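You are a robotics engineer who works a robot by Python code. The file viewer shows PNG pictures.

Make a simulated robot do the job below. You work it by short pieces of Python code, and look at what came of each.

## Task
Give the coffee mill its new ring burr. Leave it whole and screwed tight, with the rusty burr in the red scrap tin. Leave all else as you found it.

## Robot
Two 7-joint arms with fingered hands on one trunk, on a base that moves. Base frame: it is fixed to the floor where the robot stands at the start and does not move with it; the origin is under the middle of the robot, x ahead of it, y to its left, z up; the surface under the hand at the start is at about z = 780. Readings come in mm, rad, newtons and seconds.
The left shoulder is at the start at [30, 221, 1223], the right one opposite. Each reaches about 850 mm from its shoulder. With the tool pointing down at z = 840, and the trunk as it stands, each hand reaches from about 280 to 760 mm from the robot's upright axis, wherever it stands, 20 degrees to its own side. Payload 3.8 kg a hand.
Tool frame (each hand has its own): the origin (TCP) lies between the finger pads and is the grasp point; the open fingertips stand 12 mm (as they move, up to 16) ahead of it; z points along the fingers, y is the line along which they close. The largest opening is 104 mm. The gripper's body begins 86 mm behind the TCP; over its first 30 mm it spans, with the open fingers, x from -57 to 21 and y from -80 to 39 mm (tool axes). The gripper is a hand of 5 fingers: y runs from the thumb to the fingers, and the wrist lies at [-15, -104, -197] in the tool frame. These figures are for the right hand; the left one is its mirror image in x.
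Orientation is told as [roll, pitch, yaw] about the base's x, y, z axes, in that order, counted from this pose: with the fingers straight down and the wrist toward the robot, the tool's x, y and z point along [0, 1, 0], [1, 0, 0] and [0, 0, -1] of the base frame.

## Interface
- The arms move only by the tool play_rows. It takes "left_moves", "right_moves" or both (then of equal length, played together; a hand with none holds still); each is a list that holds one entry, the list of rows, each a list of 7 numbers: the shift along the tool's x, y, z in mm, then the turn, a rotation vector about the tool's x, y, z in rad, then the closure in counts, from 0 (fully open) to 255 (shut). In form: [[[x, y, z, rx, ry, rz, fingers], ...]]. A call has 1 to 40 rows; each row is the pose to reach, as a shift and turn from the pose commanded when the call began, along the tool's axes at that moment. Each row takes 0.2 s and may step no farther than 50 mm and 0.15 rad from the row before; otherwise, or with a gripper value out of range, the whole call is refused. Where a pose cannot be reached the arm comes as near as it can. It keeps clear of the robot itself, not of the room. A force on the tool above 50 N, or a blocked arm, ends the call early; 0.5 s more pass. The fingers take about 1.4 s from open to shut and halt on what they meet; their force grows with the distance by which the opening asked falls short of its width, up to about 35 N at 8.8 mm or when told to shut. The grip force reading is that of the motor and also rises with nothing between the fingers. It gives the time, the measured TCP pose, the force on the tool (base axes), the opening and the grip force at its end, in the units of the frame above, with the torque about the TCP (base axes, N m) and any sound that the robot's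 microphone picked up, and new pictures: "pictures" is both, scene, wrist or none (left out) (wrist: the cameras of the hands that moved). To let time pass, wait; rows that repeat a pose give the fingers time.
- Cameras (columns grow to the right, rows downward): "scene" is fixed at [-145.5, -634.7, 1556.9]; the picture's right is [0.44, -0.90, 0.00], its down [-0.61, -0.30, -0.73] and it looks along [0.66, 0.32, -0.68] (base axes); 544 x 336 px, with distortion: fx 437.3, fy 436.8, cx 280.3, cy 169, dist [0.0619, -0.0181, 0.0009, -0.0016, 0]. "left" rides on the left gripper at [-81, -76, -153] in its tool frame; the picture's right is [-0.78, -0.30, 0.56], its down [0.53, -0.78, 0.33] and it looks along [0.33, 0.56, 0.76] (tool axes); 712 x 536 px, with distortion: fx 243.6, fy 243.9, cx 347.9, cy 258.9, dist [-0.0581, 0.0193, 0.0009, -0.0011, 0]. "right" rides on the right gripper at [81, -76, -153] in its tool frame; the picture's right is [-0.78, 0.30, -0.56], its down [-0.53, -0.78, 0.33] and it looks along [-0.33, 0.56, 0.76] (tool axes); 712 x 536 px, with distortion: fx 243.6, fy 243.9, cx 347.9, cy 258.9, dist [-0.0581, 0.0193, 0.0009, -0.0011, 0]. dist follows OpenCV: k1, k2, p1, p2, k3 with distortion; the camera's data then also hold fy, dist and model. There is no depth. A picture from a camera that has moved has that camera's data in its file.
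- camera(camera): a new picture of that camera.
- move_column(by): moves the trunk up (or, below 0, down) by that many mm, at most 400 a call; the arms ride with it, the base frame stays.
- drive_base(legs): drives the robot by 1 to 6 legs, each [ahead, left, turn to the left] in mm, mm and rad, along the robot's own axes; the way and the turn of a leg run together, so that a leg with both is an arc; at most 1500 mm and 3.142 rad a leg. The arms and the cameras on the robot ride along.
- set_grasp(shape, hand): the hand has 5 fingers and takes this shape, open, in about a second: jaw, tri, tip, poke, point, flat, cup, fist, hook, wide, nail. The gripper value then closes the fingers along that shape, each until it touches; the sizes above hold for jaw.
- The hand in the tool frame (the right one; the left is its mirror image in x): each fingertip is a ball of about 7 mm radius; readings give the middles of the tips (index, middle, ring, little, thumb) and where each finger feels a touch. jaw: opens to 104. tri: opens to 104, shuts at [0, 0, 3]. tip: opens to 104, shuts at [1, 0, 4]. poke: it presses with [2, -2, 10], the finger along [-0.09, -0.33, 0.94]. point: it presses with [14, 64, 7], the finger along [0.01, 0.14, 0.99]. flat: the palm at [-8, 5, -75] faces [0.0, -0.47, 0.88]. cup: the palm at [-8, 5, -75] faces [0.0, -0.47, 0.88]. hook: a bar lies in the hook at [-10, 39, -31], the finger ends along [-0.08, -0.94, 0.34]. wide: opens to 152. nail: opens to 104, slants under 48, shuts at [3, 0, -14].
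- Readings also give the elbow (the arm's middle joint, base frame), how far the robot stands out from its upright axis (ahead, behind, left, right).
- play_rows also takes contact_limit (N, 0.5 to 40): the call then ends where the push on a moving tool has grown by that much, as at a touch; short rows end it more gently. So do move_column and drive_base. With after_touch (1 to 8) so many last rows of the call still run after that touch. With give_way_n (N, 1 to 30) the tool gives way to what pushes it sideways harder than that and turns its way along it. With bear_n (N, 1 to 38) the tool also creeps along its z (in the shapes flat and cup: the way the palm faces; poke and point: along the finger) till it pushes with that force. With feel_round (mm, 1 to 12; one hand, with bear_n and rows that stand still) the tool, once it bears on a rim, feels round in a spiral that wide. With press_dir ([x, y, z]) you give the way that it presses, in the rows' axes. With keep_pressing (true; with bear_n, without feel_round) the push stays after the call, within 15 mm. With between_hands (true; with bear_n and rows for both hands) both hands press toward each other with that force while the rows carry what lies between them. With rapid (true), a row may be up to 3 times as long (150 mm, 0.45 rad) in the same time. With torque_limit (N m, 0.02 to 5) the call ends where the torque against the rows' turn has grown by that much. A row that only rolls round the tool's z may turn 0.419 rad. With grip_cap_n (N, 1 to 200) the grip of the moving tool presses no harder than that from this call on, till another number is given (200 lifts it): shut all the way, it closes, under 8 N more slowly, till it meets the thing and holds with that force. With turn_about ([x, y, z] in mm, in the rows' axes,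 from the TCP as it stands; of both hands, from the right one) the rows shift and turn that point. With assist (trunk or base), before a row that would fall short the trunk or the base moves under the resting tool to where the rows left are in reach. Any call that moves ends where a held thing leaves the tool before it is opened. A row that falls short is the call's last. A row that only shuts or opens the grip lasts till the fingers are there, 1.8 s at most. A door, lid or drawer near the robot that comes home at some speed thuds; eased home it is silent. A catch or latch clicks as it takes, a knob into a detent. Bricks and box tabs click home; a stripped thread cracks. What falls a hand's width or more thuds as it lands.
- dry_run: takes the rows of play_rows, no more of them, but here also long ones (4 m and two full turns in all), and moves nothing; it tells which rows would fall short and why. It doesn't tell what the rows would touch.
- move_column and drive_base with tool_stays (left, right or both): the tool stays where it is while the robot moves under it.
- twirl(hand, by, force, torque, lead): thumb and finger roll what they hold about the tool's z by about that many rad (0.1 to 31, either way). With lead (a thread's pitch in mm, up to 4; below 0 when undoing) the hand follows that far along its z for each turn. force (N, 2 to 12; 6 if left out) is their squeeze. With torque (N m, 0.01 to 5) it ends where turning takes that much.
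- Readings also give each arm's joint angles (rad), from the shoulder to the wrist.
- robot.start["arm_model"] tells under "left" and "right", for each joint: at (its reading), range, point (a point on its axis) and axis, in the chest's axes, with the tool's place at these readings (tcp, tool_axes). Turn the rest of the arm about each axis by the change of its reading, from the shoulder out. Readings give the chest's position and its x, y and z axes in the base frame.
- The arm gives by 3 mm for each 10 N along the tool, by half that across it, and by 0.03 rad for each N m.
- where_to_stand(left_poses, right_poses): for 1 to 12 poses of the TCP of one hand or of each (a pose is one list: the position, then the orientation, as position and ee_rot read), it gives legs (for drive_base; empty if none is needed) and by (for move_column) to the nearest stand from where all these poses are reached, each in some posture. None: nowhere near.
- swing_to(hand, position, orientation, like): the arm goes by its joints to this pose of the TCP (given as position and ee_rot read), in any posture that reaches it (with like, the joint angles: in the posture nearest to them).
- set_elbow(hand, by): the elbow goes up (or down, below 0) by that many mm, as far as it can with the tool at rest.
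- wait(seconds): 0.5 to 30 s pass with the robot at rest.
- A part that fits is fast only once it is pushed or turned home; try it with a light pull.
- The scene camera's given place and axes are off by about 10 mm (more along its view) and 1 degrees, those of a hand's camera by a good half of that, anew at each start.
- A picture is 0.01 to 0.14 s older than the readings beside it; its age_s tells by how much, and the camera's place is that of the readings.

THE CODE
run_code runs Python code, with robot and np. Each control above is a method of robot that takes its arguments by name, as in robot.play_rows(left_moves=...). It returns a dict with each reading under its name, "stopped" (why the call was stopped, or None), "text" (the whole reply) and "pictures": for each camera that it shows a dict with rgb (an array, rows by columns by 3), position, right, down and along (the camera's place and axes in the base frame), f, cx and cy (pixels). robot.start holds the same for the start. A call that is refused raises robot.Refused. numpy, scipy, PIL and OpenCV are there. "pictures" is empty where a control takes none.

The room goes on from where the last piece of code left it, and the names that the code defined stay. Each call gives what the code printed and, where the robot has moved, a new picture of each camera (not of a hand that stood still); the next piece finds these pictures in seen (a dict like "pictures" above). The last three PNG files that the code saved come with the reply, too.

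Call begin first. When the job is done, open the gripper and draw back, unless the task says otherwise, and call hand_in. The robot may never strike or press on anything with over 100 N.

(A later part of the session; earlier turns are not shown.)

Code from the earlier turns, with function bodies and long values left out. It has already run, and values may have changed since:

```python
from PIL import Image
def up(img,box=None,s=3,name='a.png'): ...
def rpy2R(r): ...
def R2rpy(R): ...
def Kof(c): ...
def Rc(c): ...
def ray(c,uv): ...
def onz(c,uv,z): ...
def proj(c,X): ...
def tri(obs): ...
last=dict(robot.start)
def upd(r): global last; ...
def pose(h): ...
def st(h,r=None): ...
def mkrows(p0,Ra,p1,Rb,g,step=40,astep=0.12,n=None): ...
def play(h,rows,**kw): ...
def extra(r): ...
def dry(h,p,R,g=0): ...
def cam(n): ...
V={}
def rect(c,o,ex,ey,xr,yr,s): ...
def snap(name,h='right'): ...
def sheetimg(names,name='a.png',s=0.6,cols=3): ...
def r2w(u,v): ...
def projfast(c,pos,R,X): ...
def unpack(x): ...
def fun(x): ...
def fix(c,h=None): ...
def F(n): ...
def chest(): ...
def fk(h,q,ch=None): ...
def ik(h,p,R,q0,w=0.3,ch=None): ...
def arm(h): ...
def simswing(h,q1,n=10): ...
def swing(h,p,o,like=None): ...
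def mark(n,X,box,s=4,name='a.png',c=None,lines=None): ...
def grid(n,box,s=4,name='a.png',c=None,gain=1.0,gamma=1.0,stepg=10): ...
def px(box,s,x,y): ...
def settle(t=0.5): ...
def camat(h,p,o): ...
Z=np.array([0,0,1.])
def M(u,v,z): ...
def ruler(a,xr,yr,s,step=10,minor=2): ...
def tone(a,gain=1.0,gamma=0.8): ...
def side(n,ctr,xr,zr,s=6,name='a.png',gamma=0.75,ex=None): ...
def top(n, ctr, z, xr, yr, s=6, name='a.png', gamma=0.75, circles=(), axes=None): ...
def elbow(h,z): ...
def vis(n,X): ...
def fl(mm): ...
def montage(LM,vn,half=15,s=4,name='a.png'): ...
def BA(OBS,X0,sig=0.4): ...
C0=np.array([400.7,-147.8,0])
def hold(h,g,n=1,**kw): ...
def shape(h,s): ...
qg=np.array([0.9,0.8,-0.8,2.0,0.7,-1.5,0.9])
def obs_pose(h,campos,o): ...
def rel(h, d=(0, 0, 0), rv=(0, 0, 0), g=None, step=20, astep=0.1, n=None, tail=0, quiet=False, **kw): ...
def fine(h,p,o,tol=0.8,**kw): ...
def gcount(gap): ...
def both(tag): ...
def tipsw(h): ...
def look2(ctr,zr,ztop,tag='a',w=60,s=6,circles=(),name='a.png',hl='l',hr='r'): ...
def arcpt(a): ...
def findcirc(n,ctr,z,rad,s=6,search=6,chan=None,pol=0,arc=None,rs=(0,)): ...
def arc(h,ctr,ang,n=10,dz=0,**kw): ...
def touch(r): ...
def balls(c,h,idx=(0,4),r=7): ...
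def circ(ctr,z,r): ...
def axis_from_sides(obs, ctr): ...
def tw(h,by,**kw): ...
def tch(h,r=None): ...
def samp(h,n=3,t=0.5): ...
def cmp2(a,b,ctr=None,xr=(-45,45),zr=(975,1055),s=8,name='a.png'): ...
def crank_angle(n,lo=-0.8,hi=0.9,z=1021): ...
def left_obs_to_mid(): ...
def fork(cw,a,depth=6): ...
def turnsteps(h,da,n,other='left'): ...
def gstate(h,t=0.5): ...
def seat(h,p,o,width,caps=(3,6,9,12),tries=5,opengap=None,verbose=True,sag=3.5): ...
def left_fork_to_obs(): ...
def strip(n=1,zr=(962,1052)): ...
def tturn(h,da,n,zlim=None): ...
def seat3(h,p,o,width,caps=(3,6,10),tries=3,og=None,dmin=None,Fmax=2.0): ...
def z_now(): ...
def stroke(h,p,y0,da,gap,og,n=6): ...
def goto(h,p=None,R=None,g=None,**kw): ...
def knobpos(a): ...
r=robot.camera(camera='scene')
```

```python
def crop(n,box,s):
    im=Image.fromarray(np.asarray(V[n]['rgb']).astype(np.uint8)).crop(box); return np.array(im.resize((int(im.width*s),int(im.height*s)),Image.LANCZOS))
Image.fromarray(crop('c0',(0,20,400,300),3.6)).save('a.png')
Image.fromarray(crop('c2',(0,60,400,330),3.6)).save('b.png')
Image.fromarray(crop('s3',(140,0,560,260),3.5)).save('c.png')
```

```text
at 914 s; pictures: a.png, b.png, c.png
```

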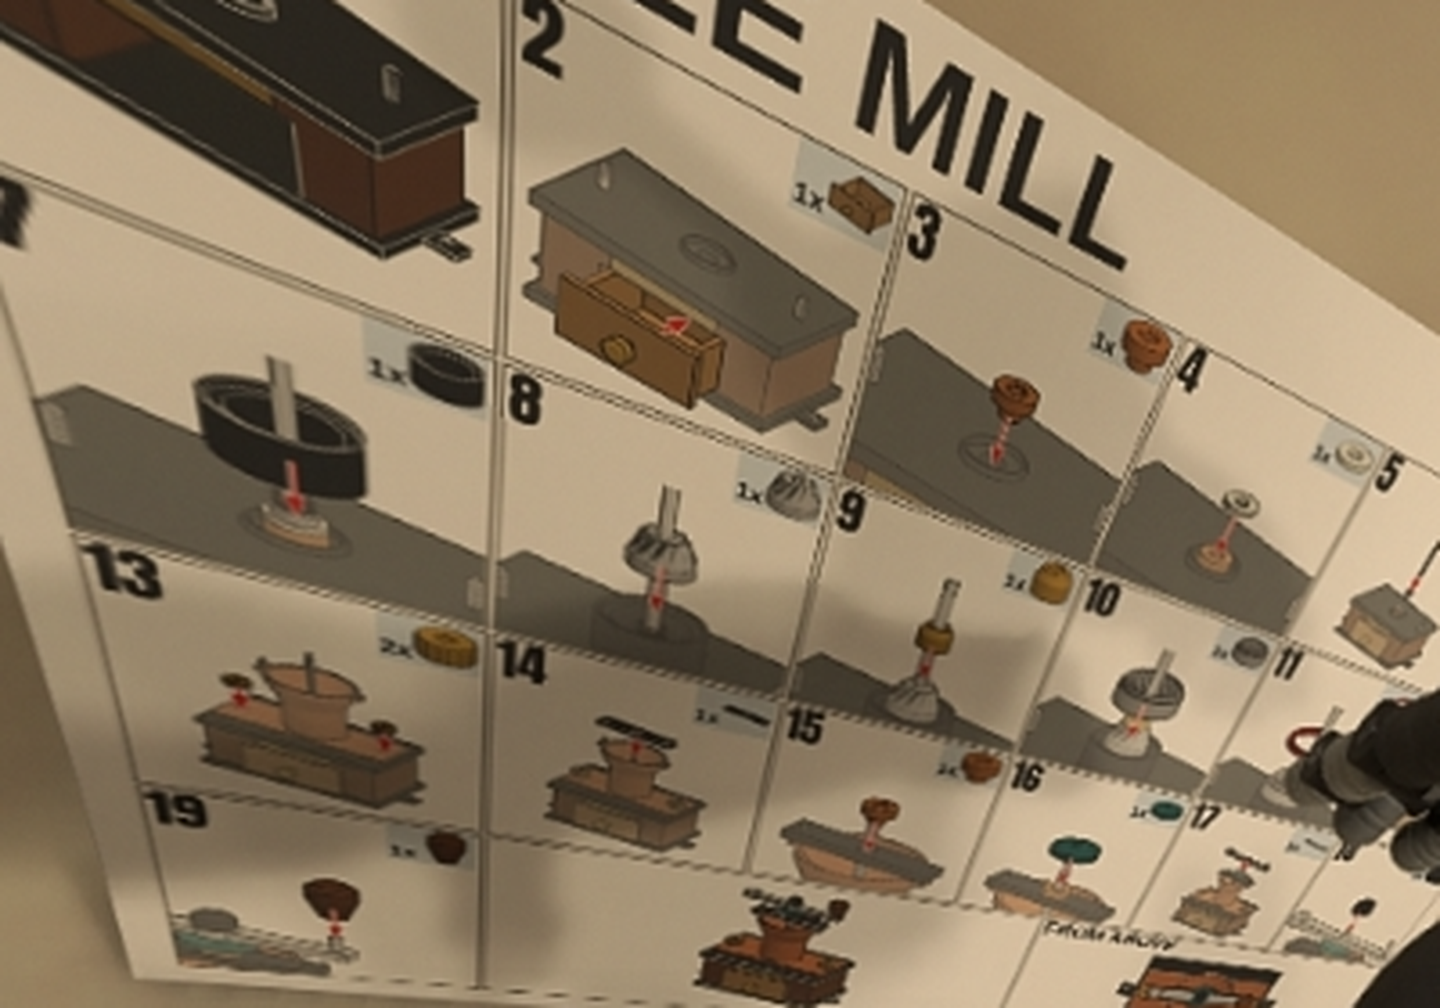

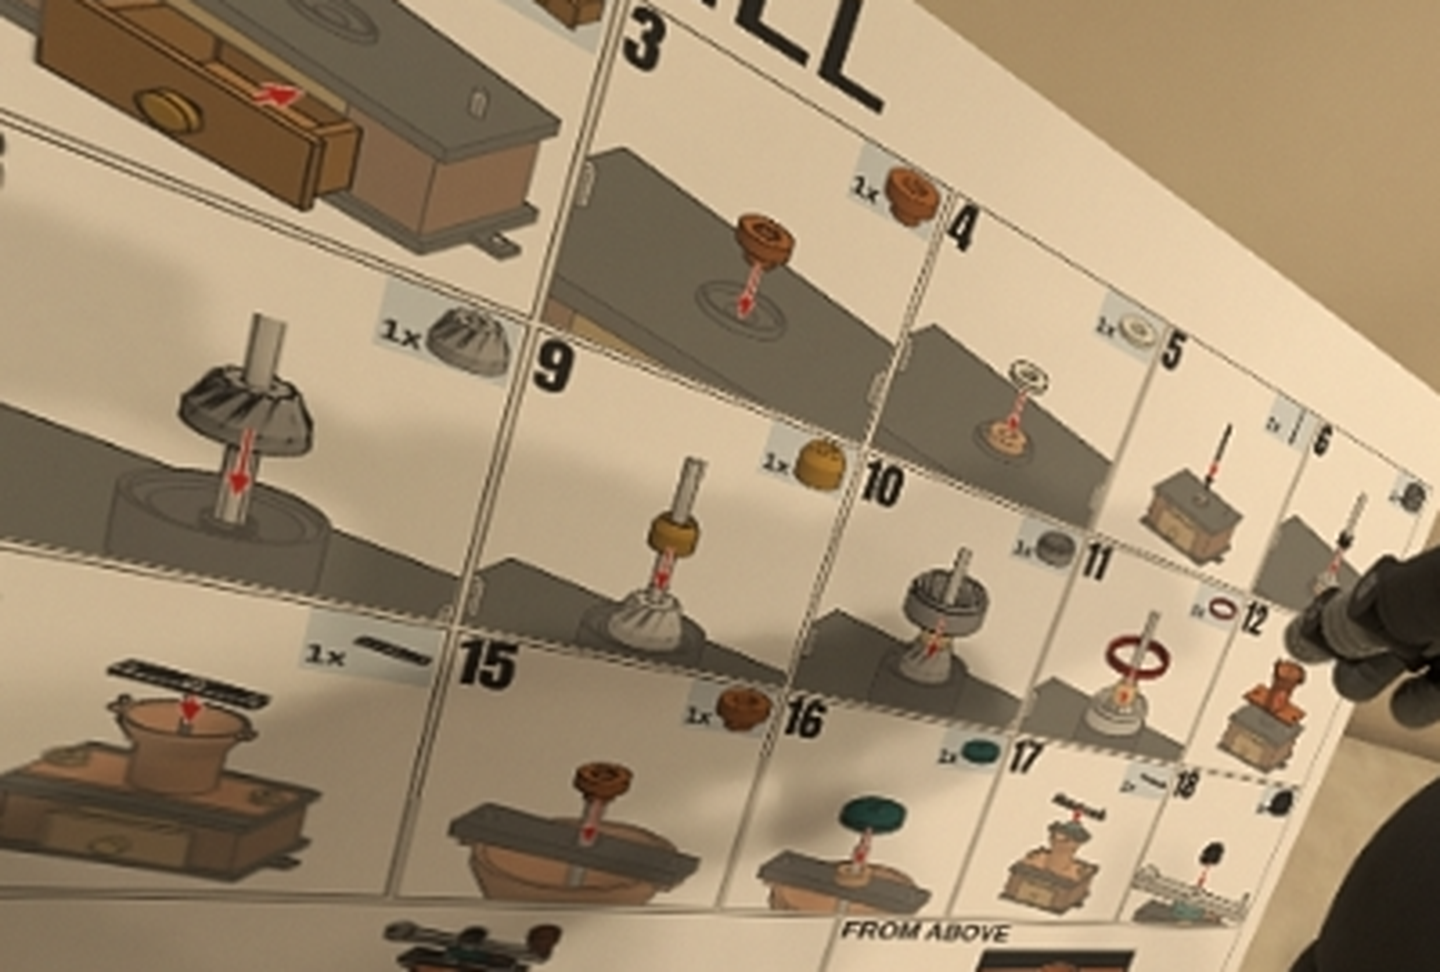

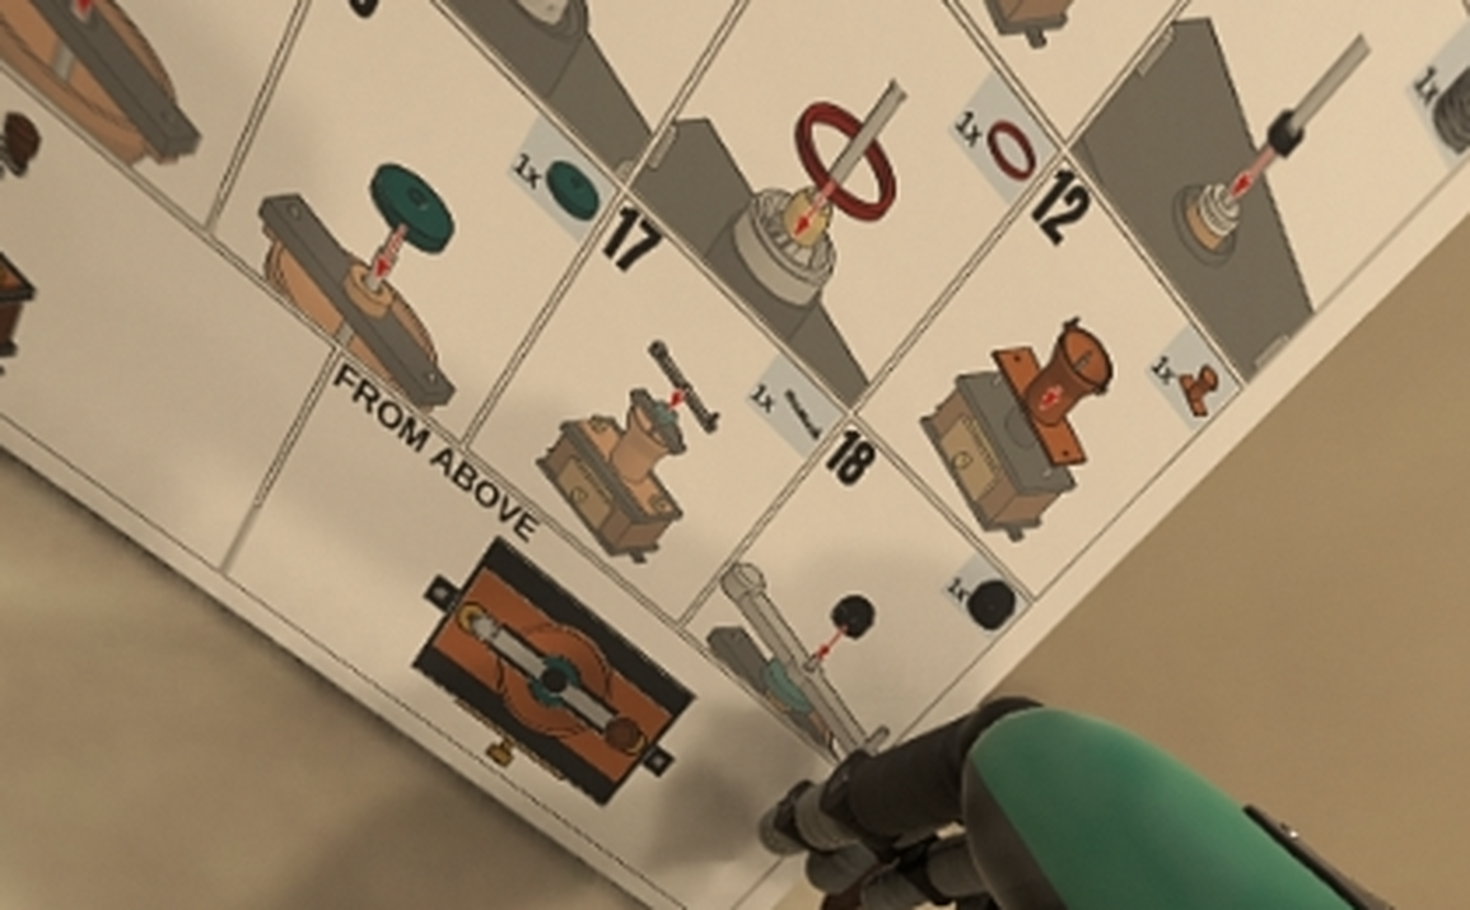

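```python
p,R=pose('left'); goto('left',p-R[:,2]*45+np.array([0,0,-15]),R,step=20)
kn=np.array([351.1,-204.2,1049.5])
goto('right',kn+Z*0,[0,0,-0.5],step=10,contact_limit=4)
ok=seat3('right',kn,[0,0,-0.5],32,caps=(3,6),og=44); print(ok); arm('right')
```

```text
left pos [ 345.    -1.3 1044.7] rot [-0.001, -1.048, -0.844] F [0.1, -0.5, -0.6] M [0.0, -0.01, 0.0] gap 3.0 gf 0.1 stop: None
  | left joints allow a turn about the tool's z of: [4.712, -0.698]
right pos [ 352.2 -203.9 1048.6] rot [0.001, -0.002, -0.499] F [-0.6, 0.2, 0.0] M [0.02, -0.04, -0.01] gap 47.7 gf 0.2 stop: None
  | right joints allow a turn about the tool's z of: [1.396, -4.363]
  try 0 cap 3 gap 22.4 gf 2.6 d 40.3 F [ 0.43 -0.28 -0.1 ] nt 3 [ 351.4 -204.5 1050.6] ok
  try 0 cap 6 gap 24.2 gf 5.8 d 40.3 F [-0.25 -0.11  0.34] nt 3 [ 351.3 -204.4 1050.3] ok
True
right q [0.942, 0.983, -1.038, 2.248, 0.62, -1.765, 1.515] elbow [91.4, -448.7, 1194.8]
at 923 s; pictures: scene, right, left
```

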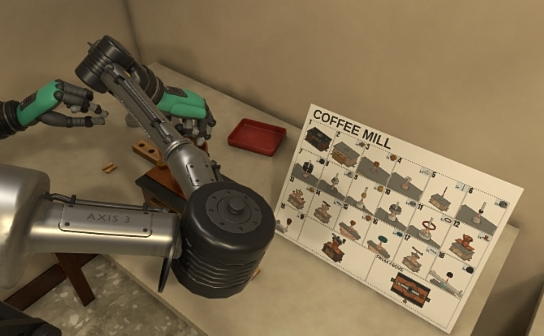

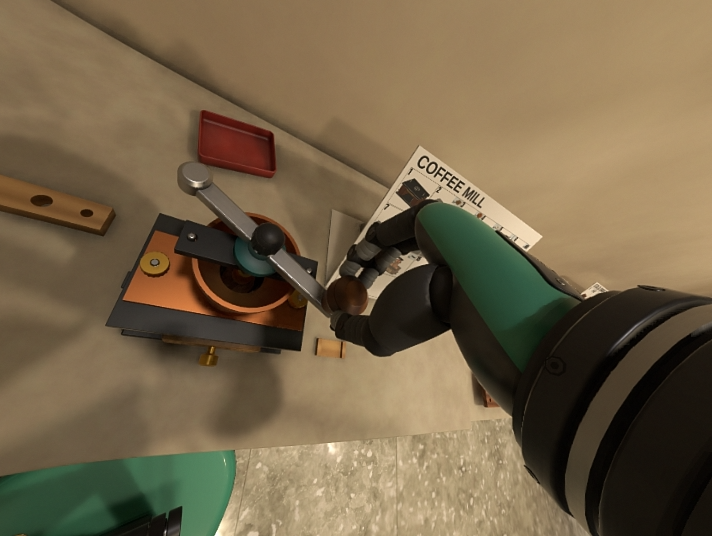

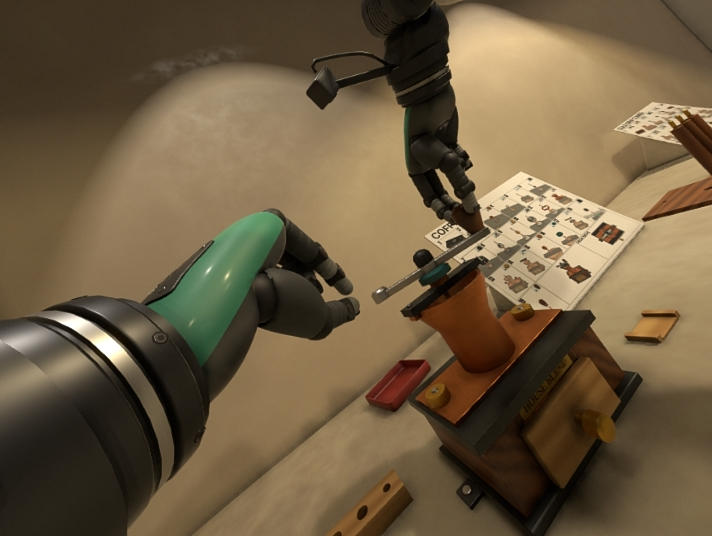

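```python
r=arc('right',C0,1.4,n=14,contact_limit=8); arm('right')
hold('right',gcount(46),grip_cap_n=200)
rel('right',[0,0,50],step=15)
both('k1')
```

```text
right pos [ 448.7 -205.5 1049.7] rot [-0.004, -0.003, 0.902] F [1.1, -0.5, -0.4] M [0.01, 0.01, 0.02] gap 23.9 gf 5.7 stop: None
  | right joints allow a turn about the tool's z of: [3.316, -2.443]
right q [1.038, 0.963, -0.972, 1.642, 1.496, -1.105, -0.377] elbow [104.8, -447.2, 1209.7]
right pos [ 447.8 -205.5 1099.6] rot [-0.002, -0.002, 0.904] F [0.1, -0.2, 1.1] M [-0.01, -0.03, -0.01] gap 44.7 gf 0.2 stop: None
  | right joints allow a turn about the tool's z of: [3.491, -1.745]
at 931 s; pictures: scene, right
```

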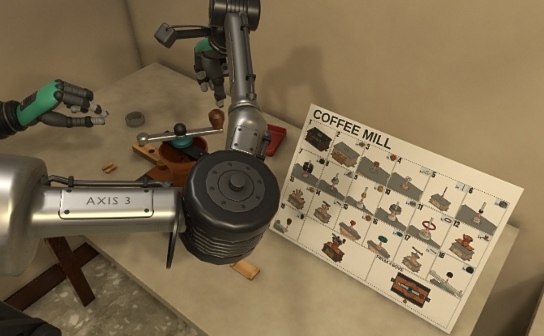

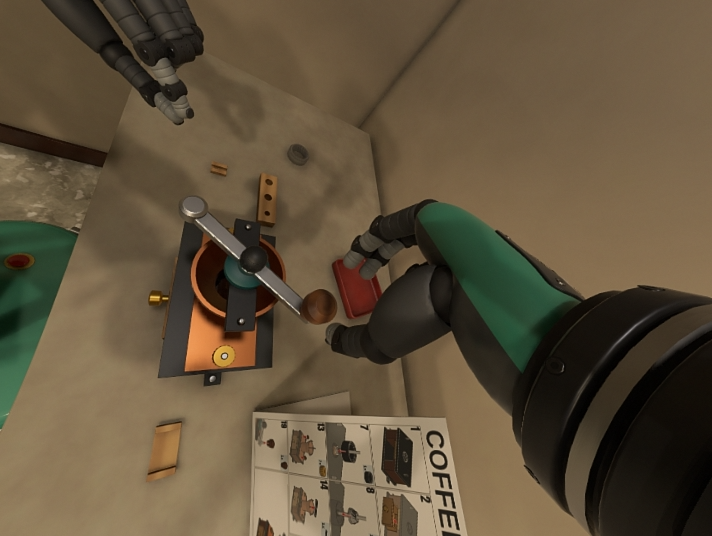

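```python
NR=M(0,-85,891); NL=M(0,85,891)
ims=[]
for n in ('k1r','k1l','s0l'):
    c,rr,v=findcirc(n,NR,891,13.5,search=5,rs=(-1,-0.5,0,0.5)); print(n,c,rr,v,F(n)['position'])
    ims.append(top(n,NR,891,(-30,30),(-30,30),s=8,name=None,circles=(13.5,4)))
Image.fromarray(np.hstack(ims)).save('a.png')
top('k1r',C0,986,(-110,110),(-110,110),s=4,name='b.png',circles=(49,62))
```

```text
k1r [ 383.4  -230.32  891.  ] 12.5 0.9606435607953123 [ 335.16 -222.71 1251.26]
k1l [ 380.65 -229.07  891.  ] 13.0 0.6424911864286338 [ 161.89   79.25 1051.32]
s0l [ 382.15 -232.07  891.  ] 13.0 0.6850638251219674 [ 186.9    49.96 1045.01]
at 931 s; pictures: a.png, b.png
```

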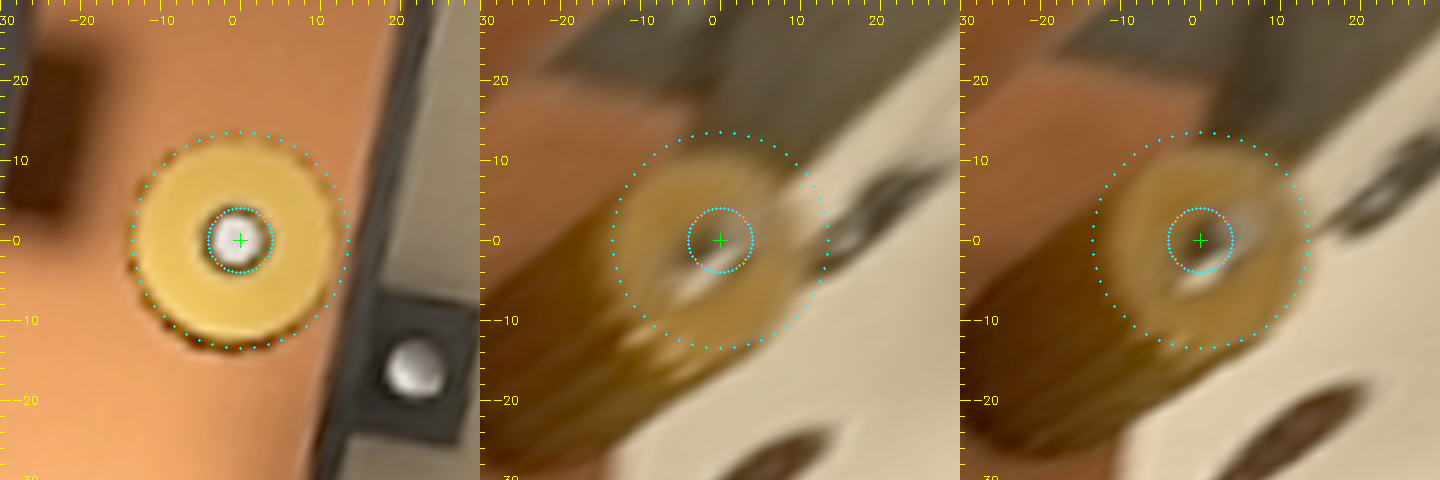

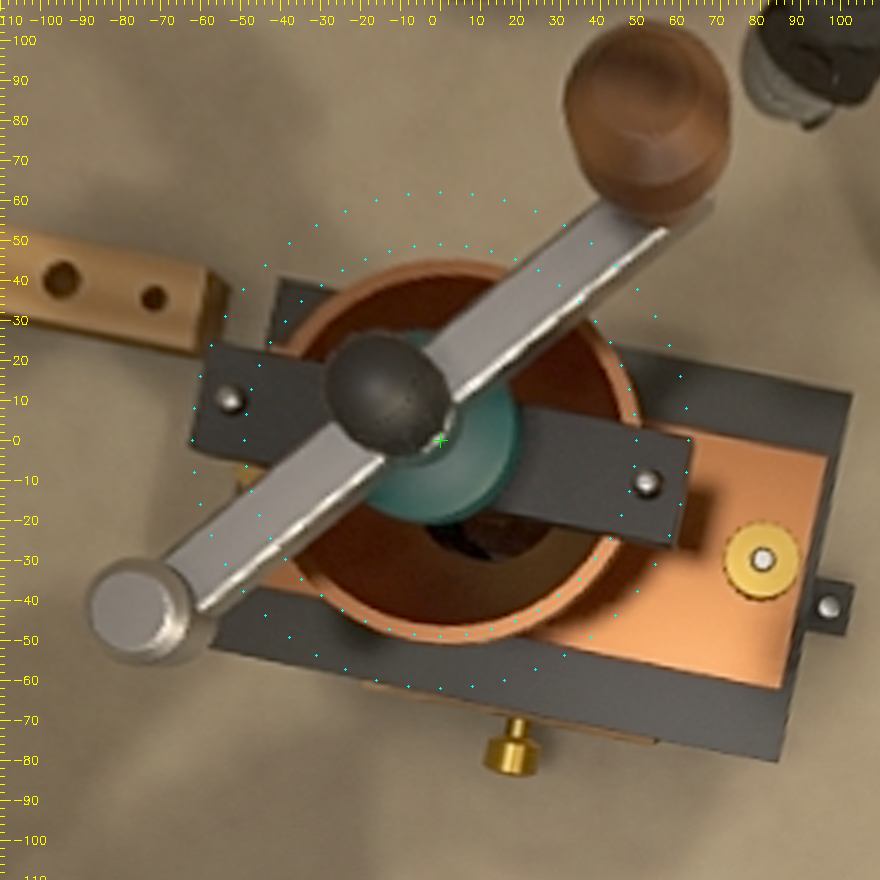

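```python
NR=np.array([383.7,-230.7,891.])
goto('right',[360,-250,1105],[0,0,0.05],step=25)
shape('right','tip'); hold('right',gcount(42))
goto('right',[360,-250,915],[0,0,0.05],step=20,contact_limit=4); arm('right')
both('n0')
```

```text
right pos [ 359.2 -249.5 1106. ] rot [0.003, -0.004, 0.042] F [-0.1, -0.6, -0.5] M [-0.03, -0.03, 0.02] gap 44.7 gf 0.1 stop: None
  | right joints allow a turn about the tool's z of: [2.443, -3.665]
right pos [ 357.6 -249.6  915.5] rot [0.0, 0.006, 0.053] F [-0.3, 0.2, 0.1] M [0.02, -0.01, 0.07] gap 40.9 gf 0.1 stop: None
  | right joints allow a turn about the tool's z of: [2.269, -3.665]
right q [0.737, 1.227, -1.19, 2.068, 0.557, -0.923, 1.044] elbow [27.9, -483.8, 1207.2]
at 943 s; pictures: scene, right
```

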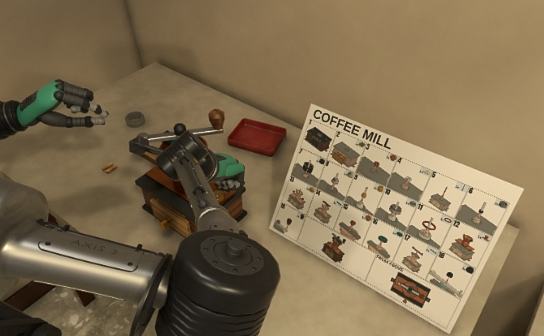

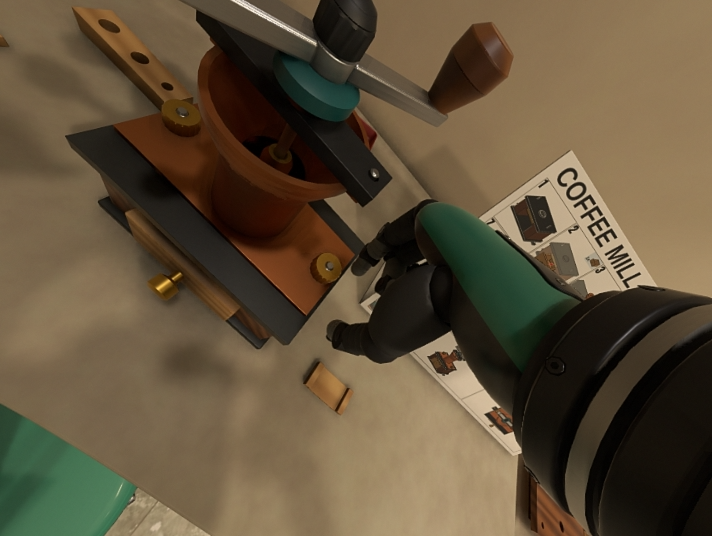

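```python
oN=[0,0,0.05]
goto('right',[NR[0],NR[1],906],oN,step=6,contact_limit=3); settle(); st('right')
snap('n1','right')
c,rr,v=findcirc('n1',NR,891,13,search=5,rs=(-0.5,0,0.5)); print(c,rr,v)
top('n1',NR,891,(-40,40),(-40,40),s=8,name='a.png',circles=(13,3))
print(tipsw('right').round(1))
```

```text
right pos [ 384.5 -230.1  906.4] rot [0.006, -0.003, 0.055] F [0.6, -0.2, 0.3] M [0.08, -0.01, 0.03] gap 40.9 gf 0.0 stop: None
  | right joints allow a turn about the tool's z of: [2.269, -3.491]
right pos [ 384.8 -230.3  906.4] rot [0.004, -0.003, 0.055] F [-0.2, -0.6, 0.6] M [0.02, 0.01, -0.03] gap 40.9 gf 0.0 stop: None
[ 384.45 -230.45  891.  ] 12.5 0.825316077842397
[[ 412.5 -228.3  902.4]
 [ 381.1 -239.9  953.5]
 [ 378.4 -255.8  962. ]
 [ 378.7 -266.8  968.2]
 [ 355.6 -231.8  903.5]]
at 946 s; pictures: scene, right, a.png
```

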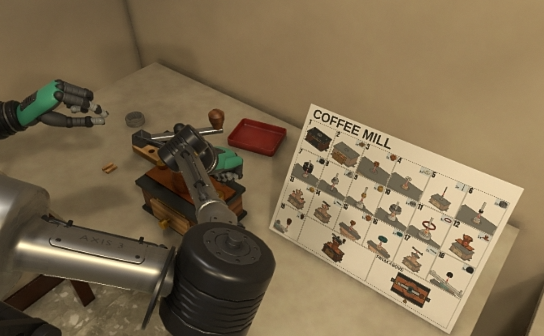

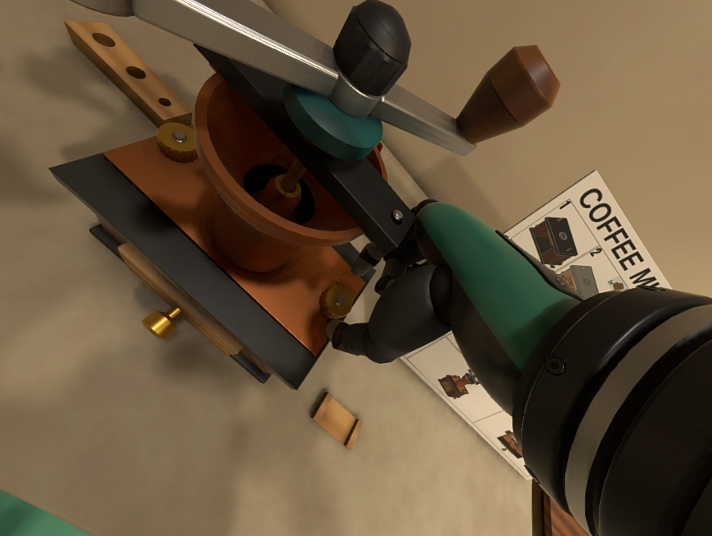

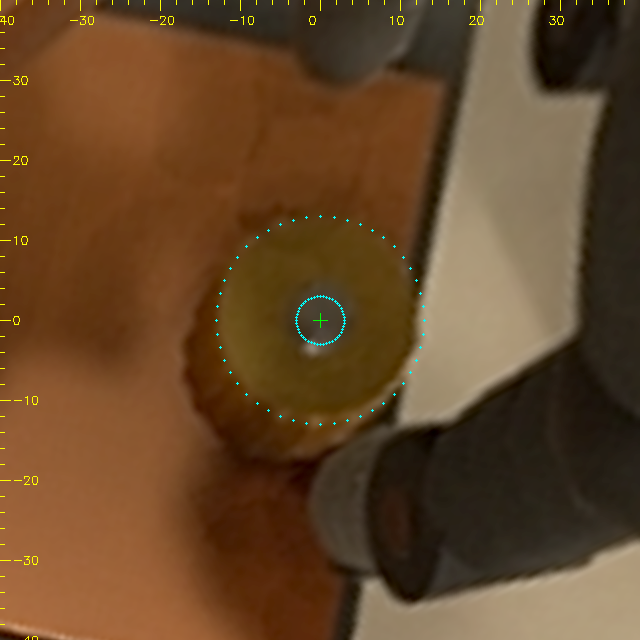

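```python
pN=np.array([384.3,-231.0,888.5])
goto('right',pN,oN,step=5,contact_limit=3); fine('right',pN,oN)
hold('right',gcount(30)); 
hold('right',255,grip_cap_n=4); print(gstate('right')); print(tipsw('right')[[0,4]].round(1))
snap('n2','right')
grid('n2',(290,230,400,350),s=8,name='a.png',gamma=0.7)
```

```text
right pos [ 385.9 -231.6  889.8] rot [0.006, 0.0, 0.044] F [-0.8, -0.5, 1.5] M [0.06, 0.04, 0.01] gap 42.2 gf 0.1 stop: stopped in row 4 (right hand): the force on the tool changed by as much as was asked; the commanded pose now lies on the row's line, as far along as the tool got
  | right joints allow a turn about the tool's z of: [2.269, -3.491] / stopped in row 4 (right hand): the force on the tool changed by as much as was asked; the commanded pose now lies on the row's line, as far along as the tool got
  !! stopped in row 4 (right hand): the force on the tool changed by as much as was asked; the commanded pose now lies on the row's line, as far along as the tool got []
right pos [ 384.8 -230.3  891.1] rot [-0.001, -0.003, 0.053] F [0.4, 0.4, 5.2] M [0.08, -0.02, -0.03] gap 42.6 gf 0.1 stop: None
{'gap': 27.1, 'gf': 3.6, 'F': array([ 0.22, -0.75,  4.32]), 'nt': 2, 'p': array([ 384.5, -229.7,  888.9]), 'T': [[2.1, 15.2, 7.5], [1.2, -16.2, 6.1]], 'd': 37.7}
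[[ 402.2 -229.   885.8]
 [ 364.5 -231.1  887.1]]
at 952 s; pictures: scene, right, a.png
```

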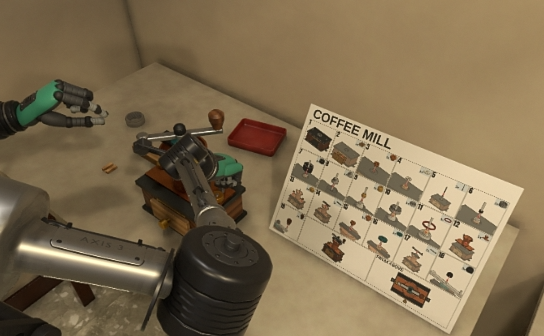

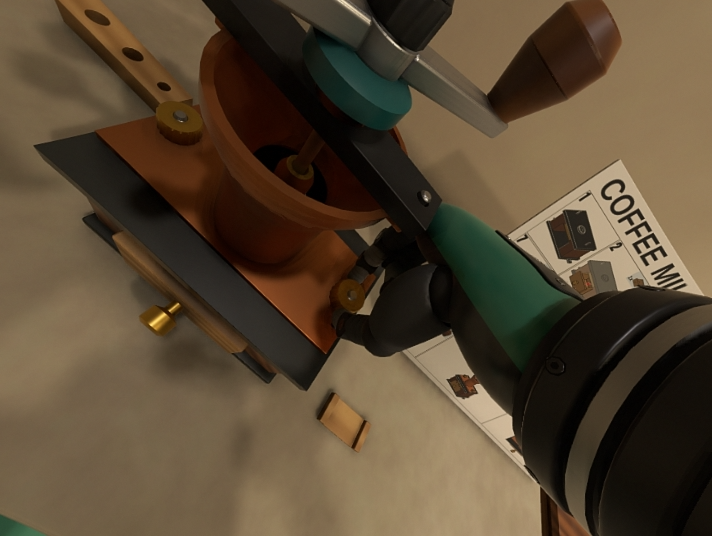

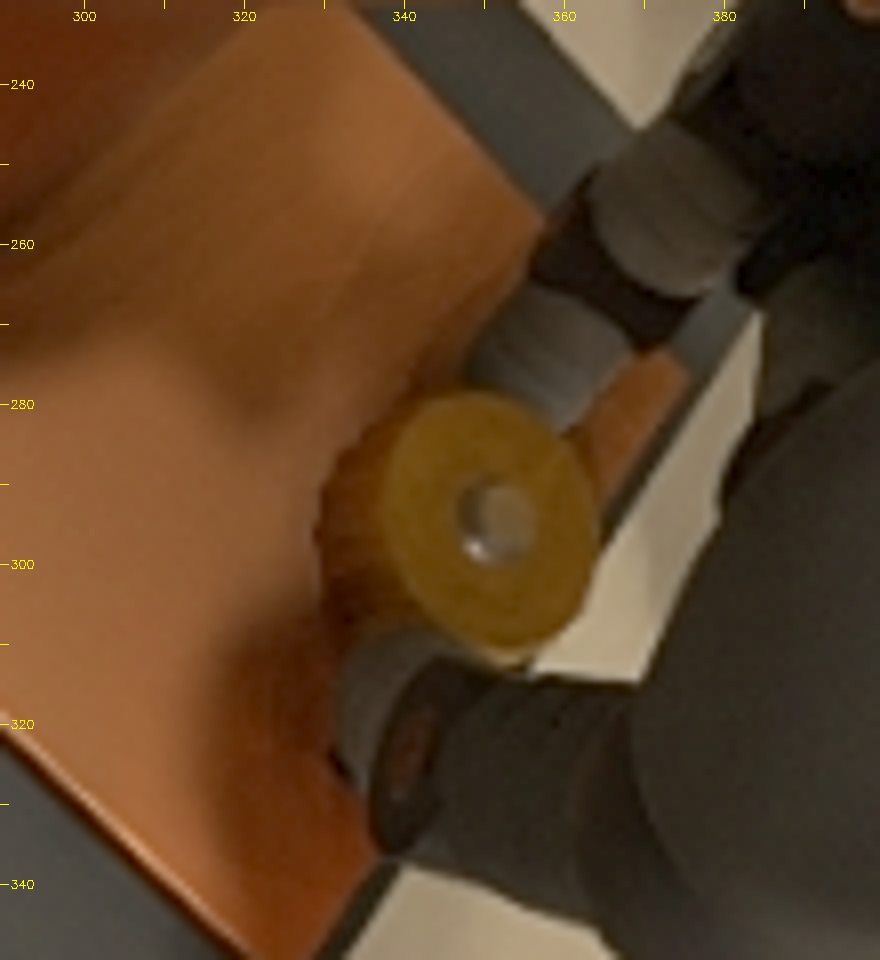

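```python
hold('right',gcount(33),grip_cap_n=200)
pN=np.array([384.3,-231.0,892.5])
fine('right',pN,oN)
hold('right',gcount(29)); 
for c in (4,8):
    hold('right',255,grip_cap_n=c); print(gstate('right')); print(tipsw('right')[[0,4]].round(1))
snap('n2','right')
grid('n2',(290,230,400,350),s=8,name='a.png',gamma=0.7)
```

```text
right pos [ 383.9 -231.   892.4] rot [-0.004, 0.0, 0.053] F [0.0, -0.1, -0.4] M [-0.01, -0.02, -0.02] gap 33.4 gf 0.0 stop: None
{'gap': 22.8, 'gf': 3.3, 'F': array([ 0.62, -0.3 ,  0.06]), 'nt': 2, 'p': array([ 384. , -230.3,  892.8]), 'T': [[0.0, 13.0, 4.2], [0.6, -13.9, 2.8]], 'd': 37.6}
[[ 402.3 -229.3  888.2]
 [ 364.7 -230.7  889.9]]
{'gap': 22.1, 'gf': 7.8, 'F': array([ 1.  , -0.12,  0.22]), 'nt': 2, 'p': array([ 384. , -230.3,  892.7]), 'T': [[0.6, 13.1, 3.4], [0.1, -12.8, 3.0]], 'd': 36.6}
[[ 402.3 -229.3  888.1]
 [ 365.7 -230.   889.5]]
at 958 s; pictures: scene, right, a.png
```

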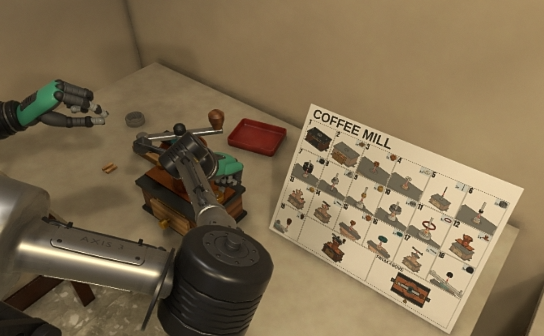

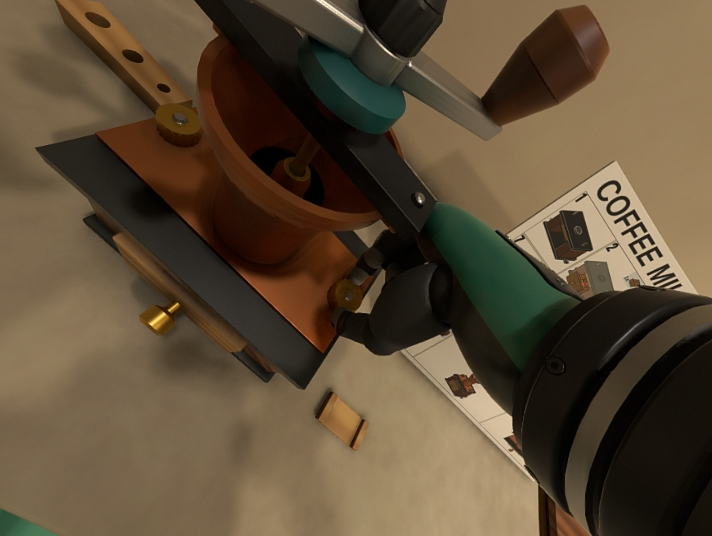

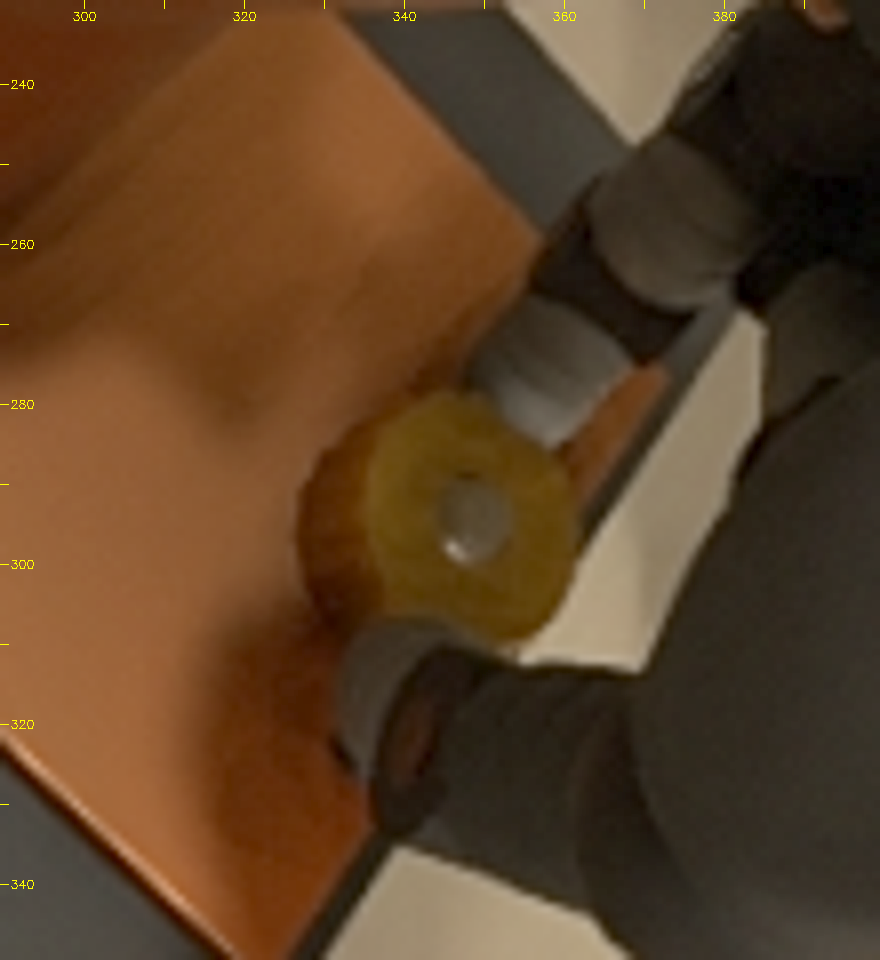

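```python
hold('right',gcount(29),grip_cap_n=200)
snap('n3','right')
r=tw('right',-2.0,force=8)
print(r['text'])
snap('n4','right')
a=grid('n3',(315,265,380,325),s=10,name=None,gamma=0.6); b=grid('n4',(315,265,380,325),s=10,name=None,gamma=0.6)
Image.fromarray(np.hstack([a,b])).save('a.png')
```

```text
right pos [ 383.7 -230.5  892.6] rot [-0.004, 0.002, 0.053] F [0.2, 0.0, -0.1] M [0.01, -0.02, 0.02] gap 31.0 gf 0.0 stop: None
  | fingers rolled: -2.025 / strokes: 4
  tips [1.2, 22.0, 4.5] [-1.0, -22.3, 2.9] []
time_s: 970.8
left_position: [347.8, -1.6, 1043.9]
left_ee_rot: [-0.001, -1.048, -0.844]
left_ft_force: [-0.1, -0.3, -0.6]
left_mean force: [0.23, -0.14, -0.07]
left_moment: [0.0, -0.01, 0.0]
left_finger_gap: 3.0
left_grip_force: 0.0
left_shape: tip
left_fingertips: [[-0.4, 8.9, 4.4], [9.0, -4.1, -46.7], [25.3, -6.8, -54.6], [35.6, -8.6, -62.3], [0.0, -8.9, 2.5]]
left_joint angles: [0.133, 0.784, -0.74, 2.075, 0.75, 0.129, -0.119]
left_elbow: [-15.3, 413.5, 1073.3]
right_position: [383.7, -230.5, 892.6]
right_ee_rot: [-0.004, 0.002, 0.053]
right_ft_force: [0.2, 0.0, -0.1]
right_mean force: [0.48, -0.22, -0.02]
right_moment: [0.01, -0.02, 0.02]
right_finger_gap: 31.0
right_grip_force: 0.0
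right_shape: tip
right_fingertips: [[1.2, 22.0, 4.5], [-8.1, -2.7, -51.3], [-24.5, -6.1, -59.4], [-36.2, -7.1, -64.6], [-1.0, -22.3, 2.9]]
right_joint angles: [0.733, 1.093, -1.194, 1.943, 0.511, -0.929, 1.028]
right_elbow: [48.3, -470.5, 1180.9]
trunk travel left (down, up): [-365.0, 91.0]
robot x, y, heading: [-79.6, 0.1, 0.002]
stands out: [509.0, 361.0, 491.0, 541.0]
chest position: [-102.1, 0.4, 1294.1]
chest axes: [[0.9997, -0.0001, -0.0236], [0.0001, 1.0, 0.0], [0.0236, 0.0, 0.9997]]
fingers rolled: -2.025
strokes: 4
at 971 s; pictures: scene, right, a.png
```

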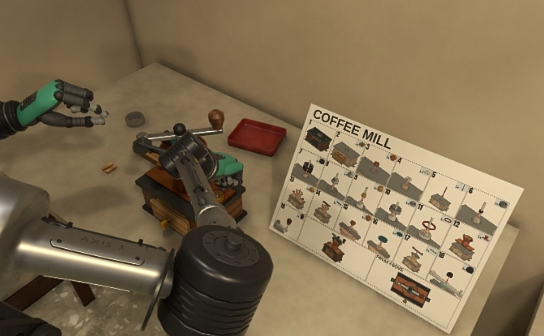

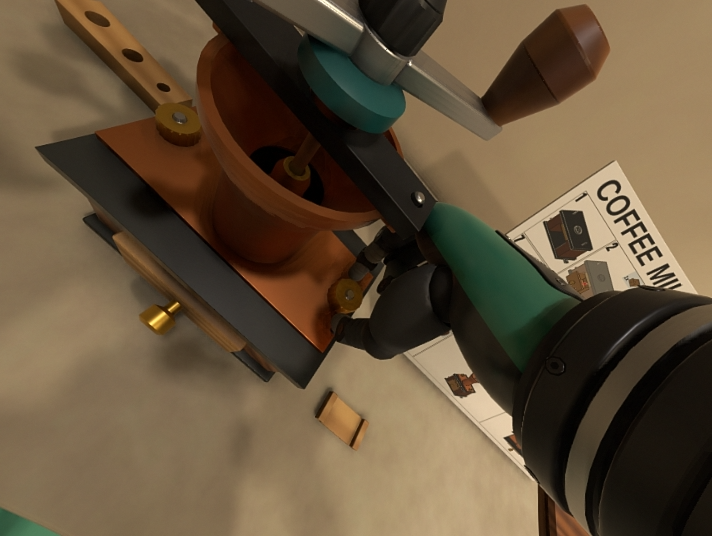

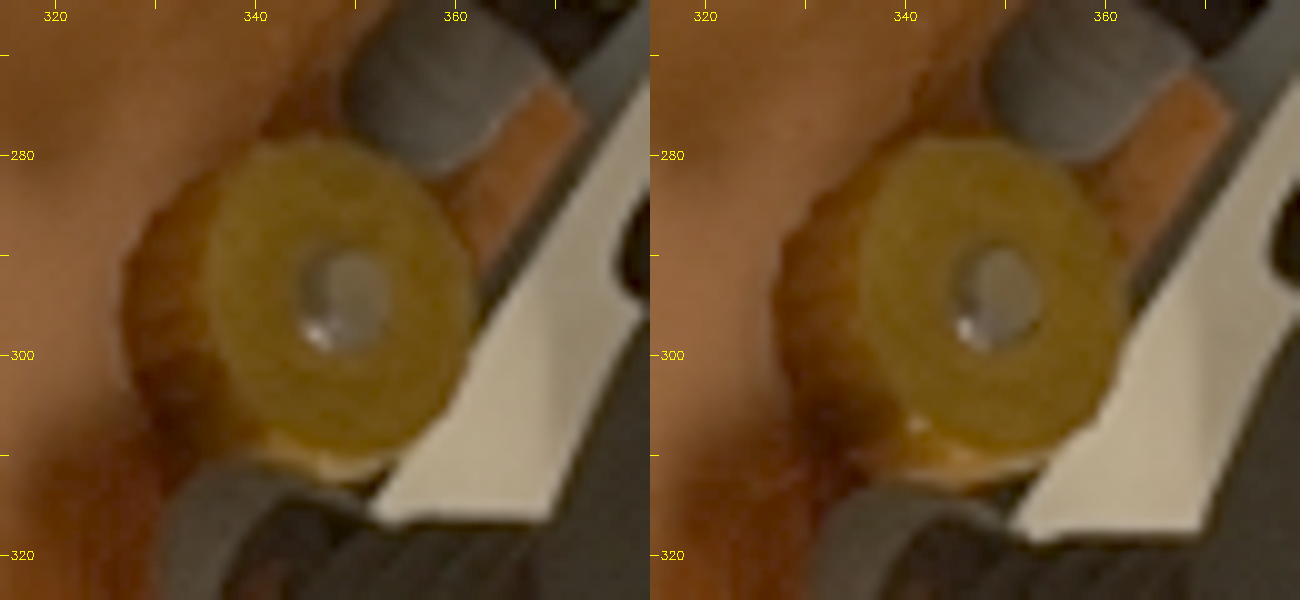

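```python
r=tw('right',-6.0,force=8)
snap('n5','right')
a=grid('n3',(315,265,380,325),s=10,name=None,gamma=0.6); b=grid('n5',(315,265,380,325),s=10,name=None,gamma=0.6)
Image.fromarray(np.hstack([a,b])).save('a.png')
Image.fromarray(np.hstack([side(n,NR,(-25,25),(860,915),s=10,name=None,gamma=0.6) for n in ('n3','n4','n5')])).save('b.png')
```

```text
right pos [ 383.9 -230.4  892.6] rot [-0.004, 0.002, 0.053] F [0.0, 1.0, -0.2] M [-0.01, 0.0, 0.02] gap 29.3 gf 0.1 stop: None
  | fingers rolled: -6.004 / strokes: 10
  tips [0.0, 22.2, 4.0] [-1.0, -22.3, 2.9] []
at 994 s; pictures: scene, a.png, b.png
```

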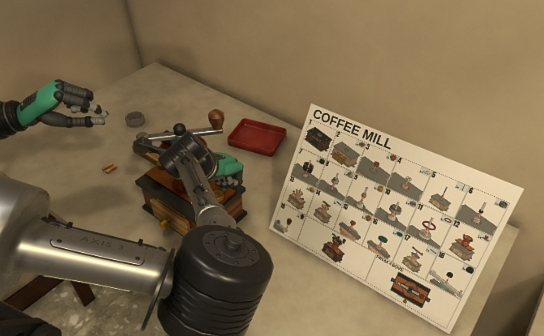

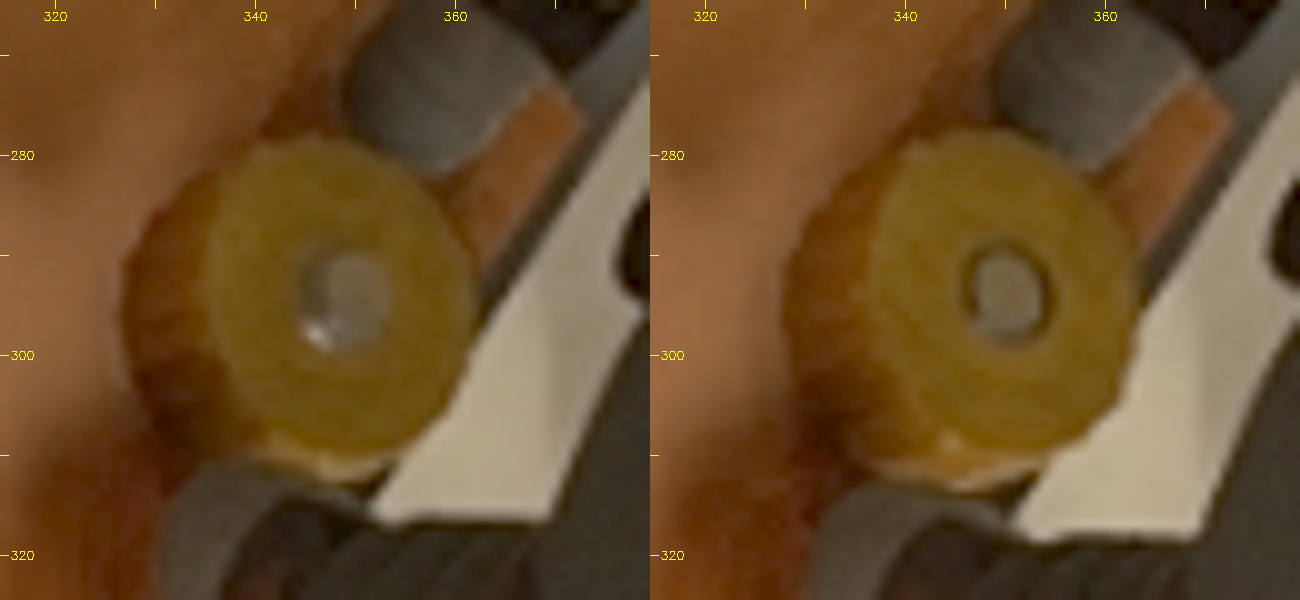

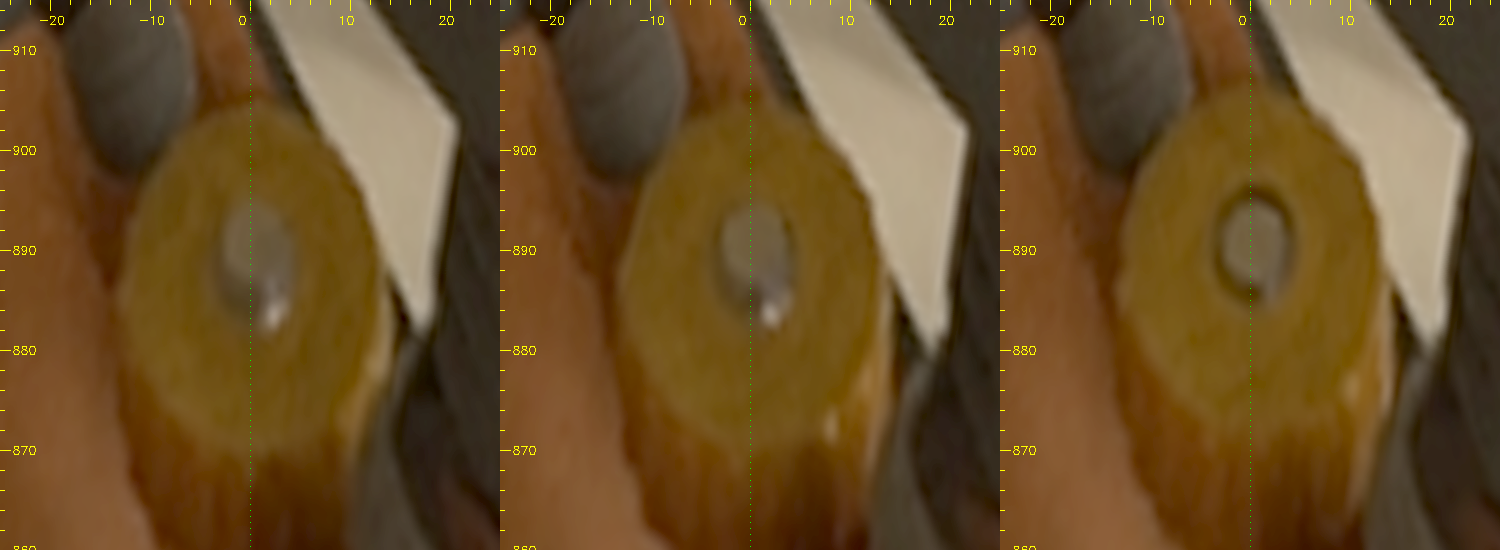

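```python
r=tw('right',-12.0,force=8,lead=-2.0)
snap('n6','right')
Image.fromarray(np.hstack([side(n,NR,(-25,25),(860,925),s=10,name=None,gamma=0.6) for n in ('n3','n5','n6')])).save('b.png')
```

```text
right pos [ 394.3 -226.3  896.6] rot [0.083, -0.044, -0.328] F [-1.6, 1.5, 5.9] M [0.05, 0.08, -0.03] gap 11.3 gf 34.9 stop: the grip shut on nothing
  | fingers rolled: -2.688 / strokes: 5 / stopped: the grip shut on nothing
  tips [6.3, -17.0, -5.7] [15.9, 6.5, -7.5] ['right_touch: [[6.1, -12.0, -8.1], -, -, -, -]']
at 1043 s; pictures: scene, right, b.png
```

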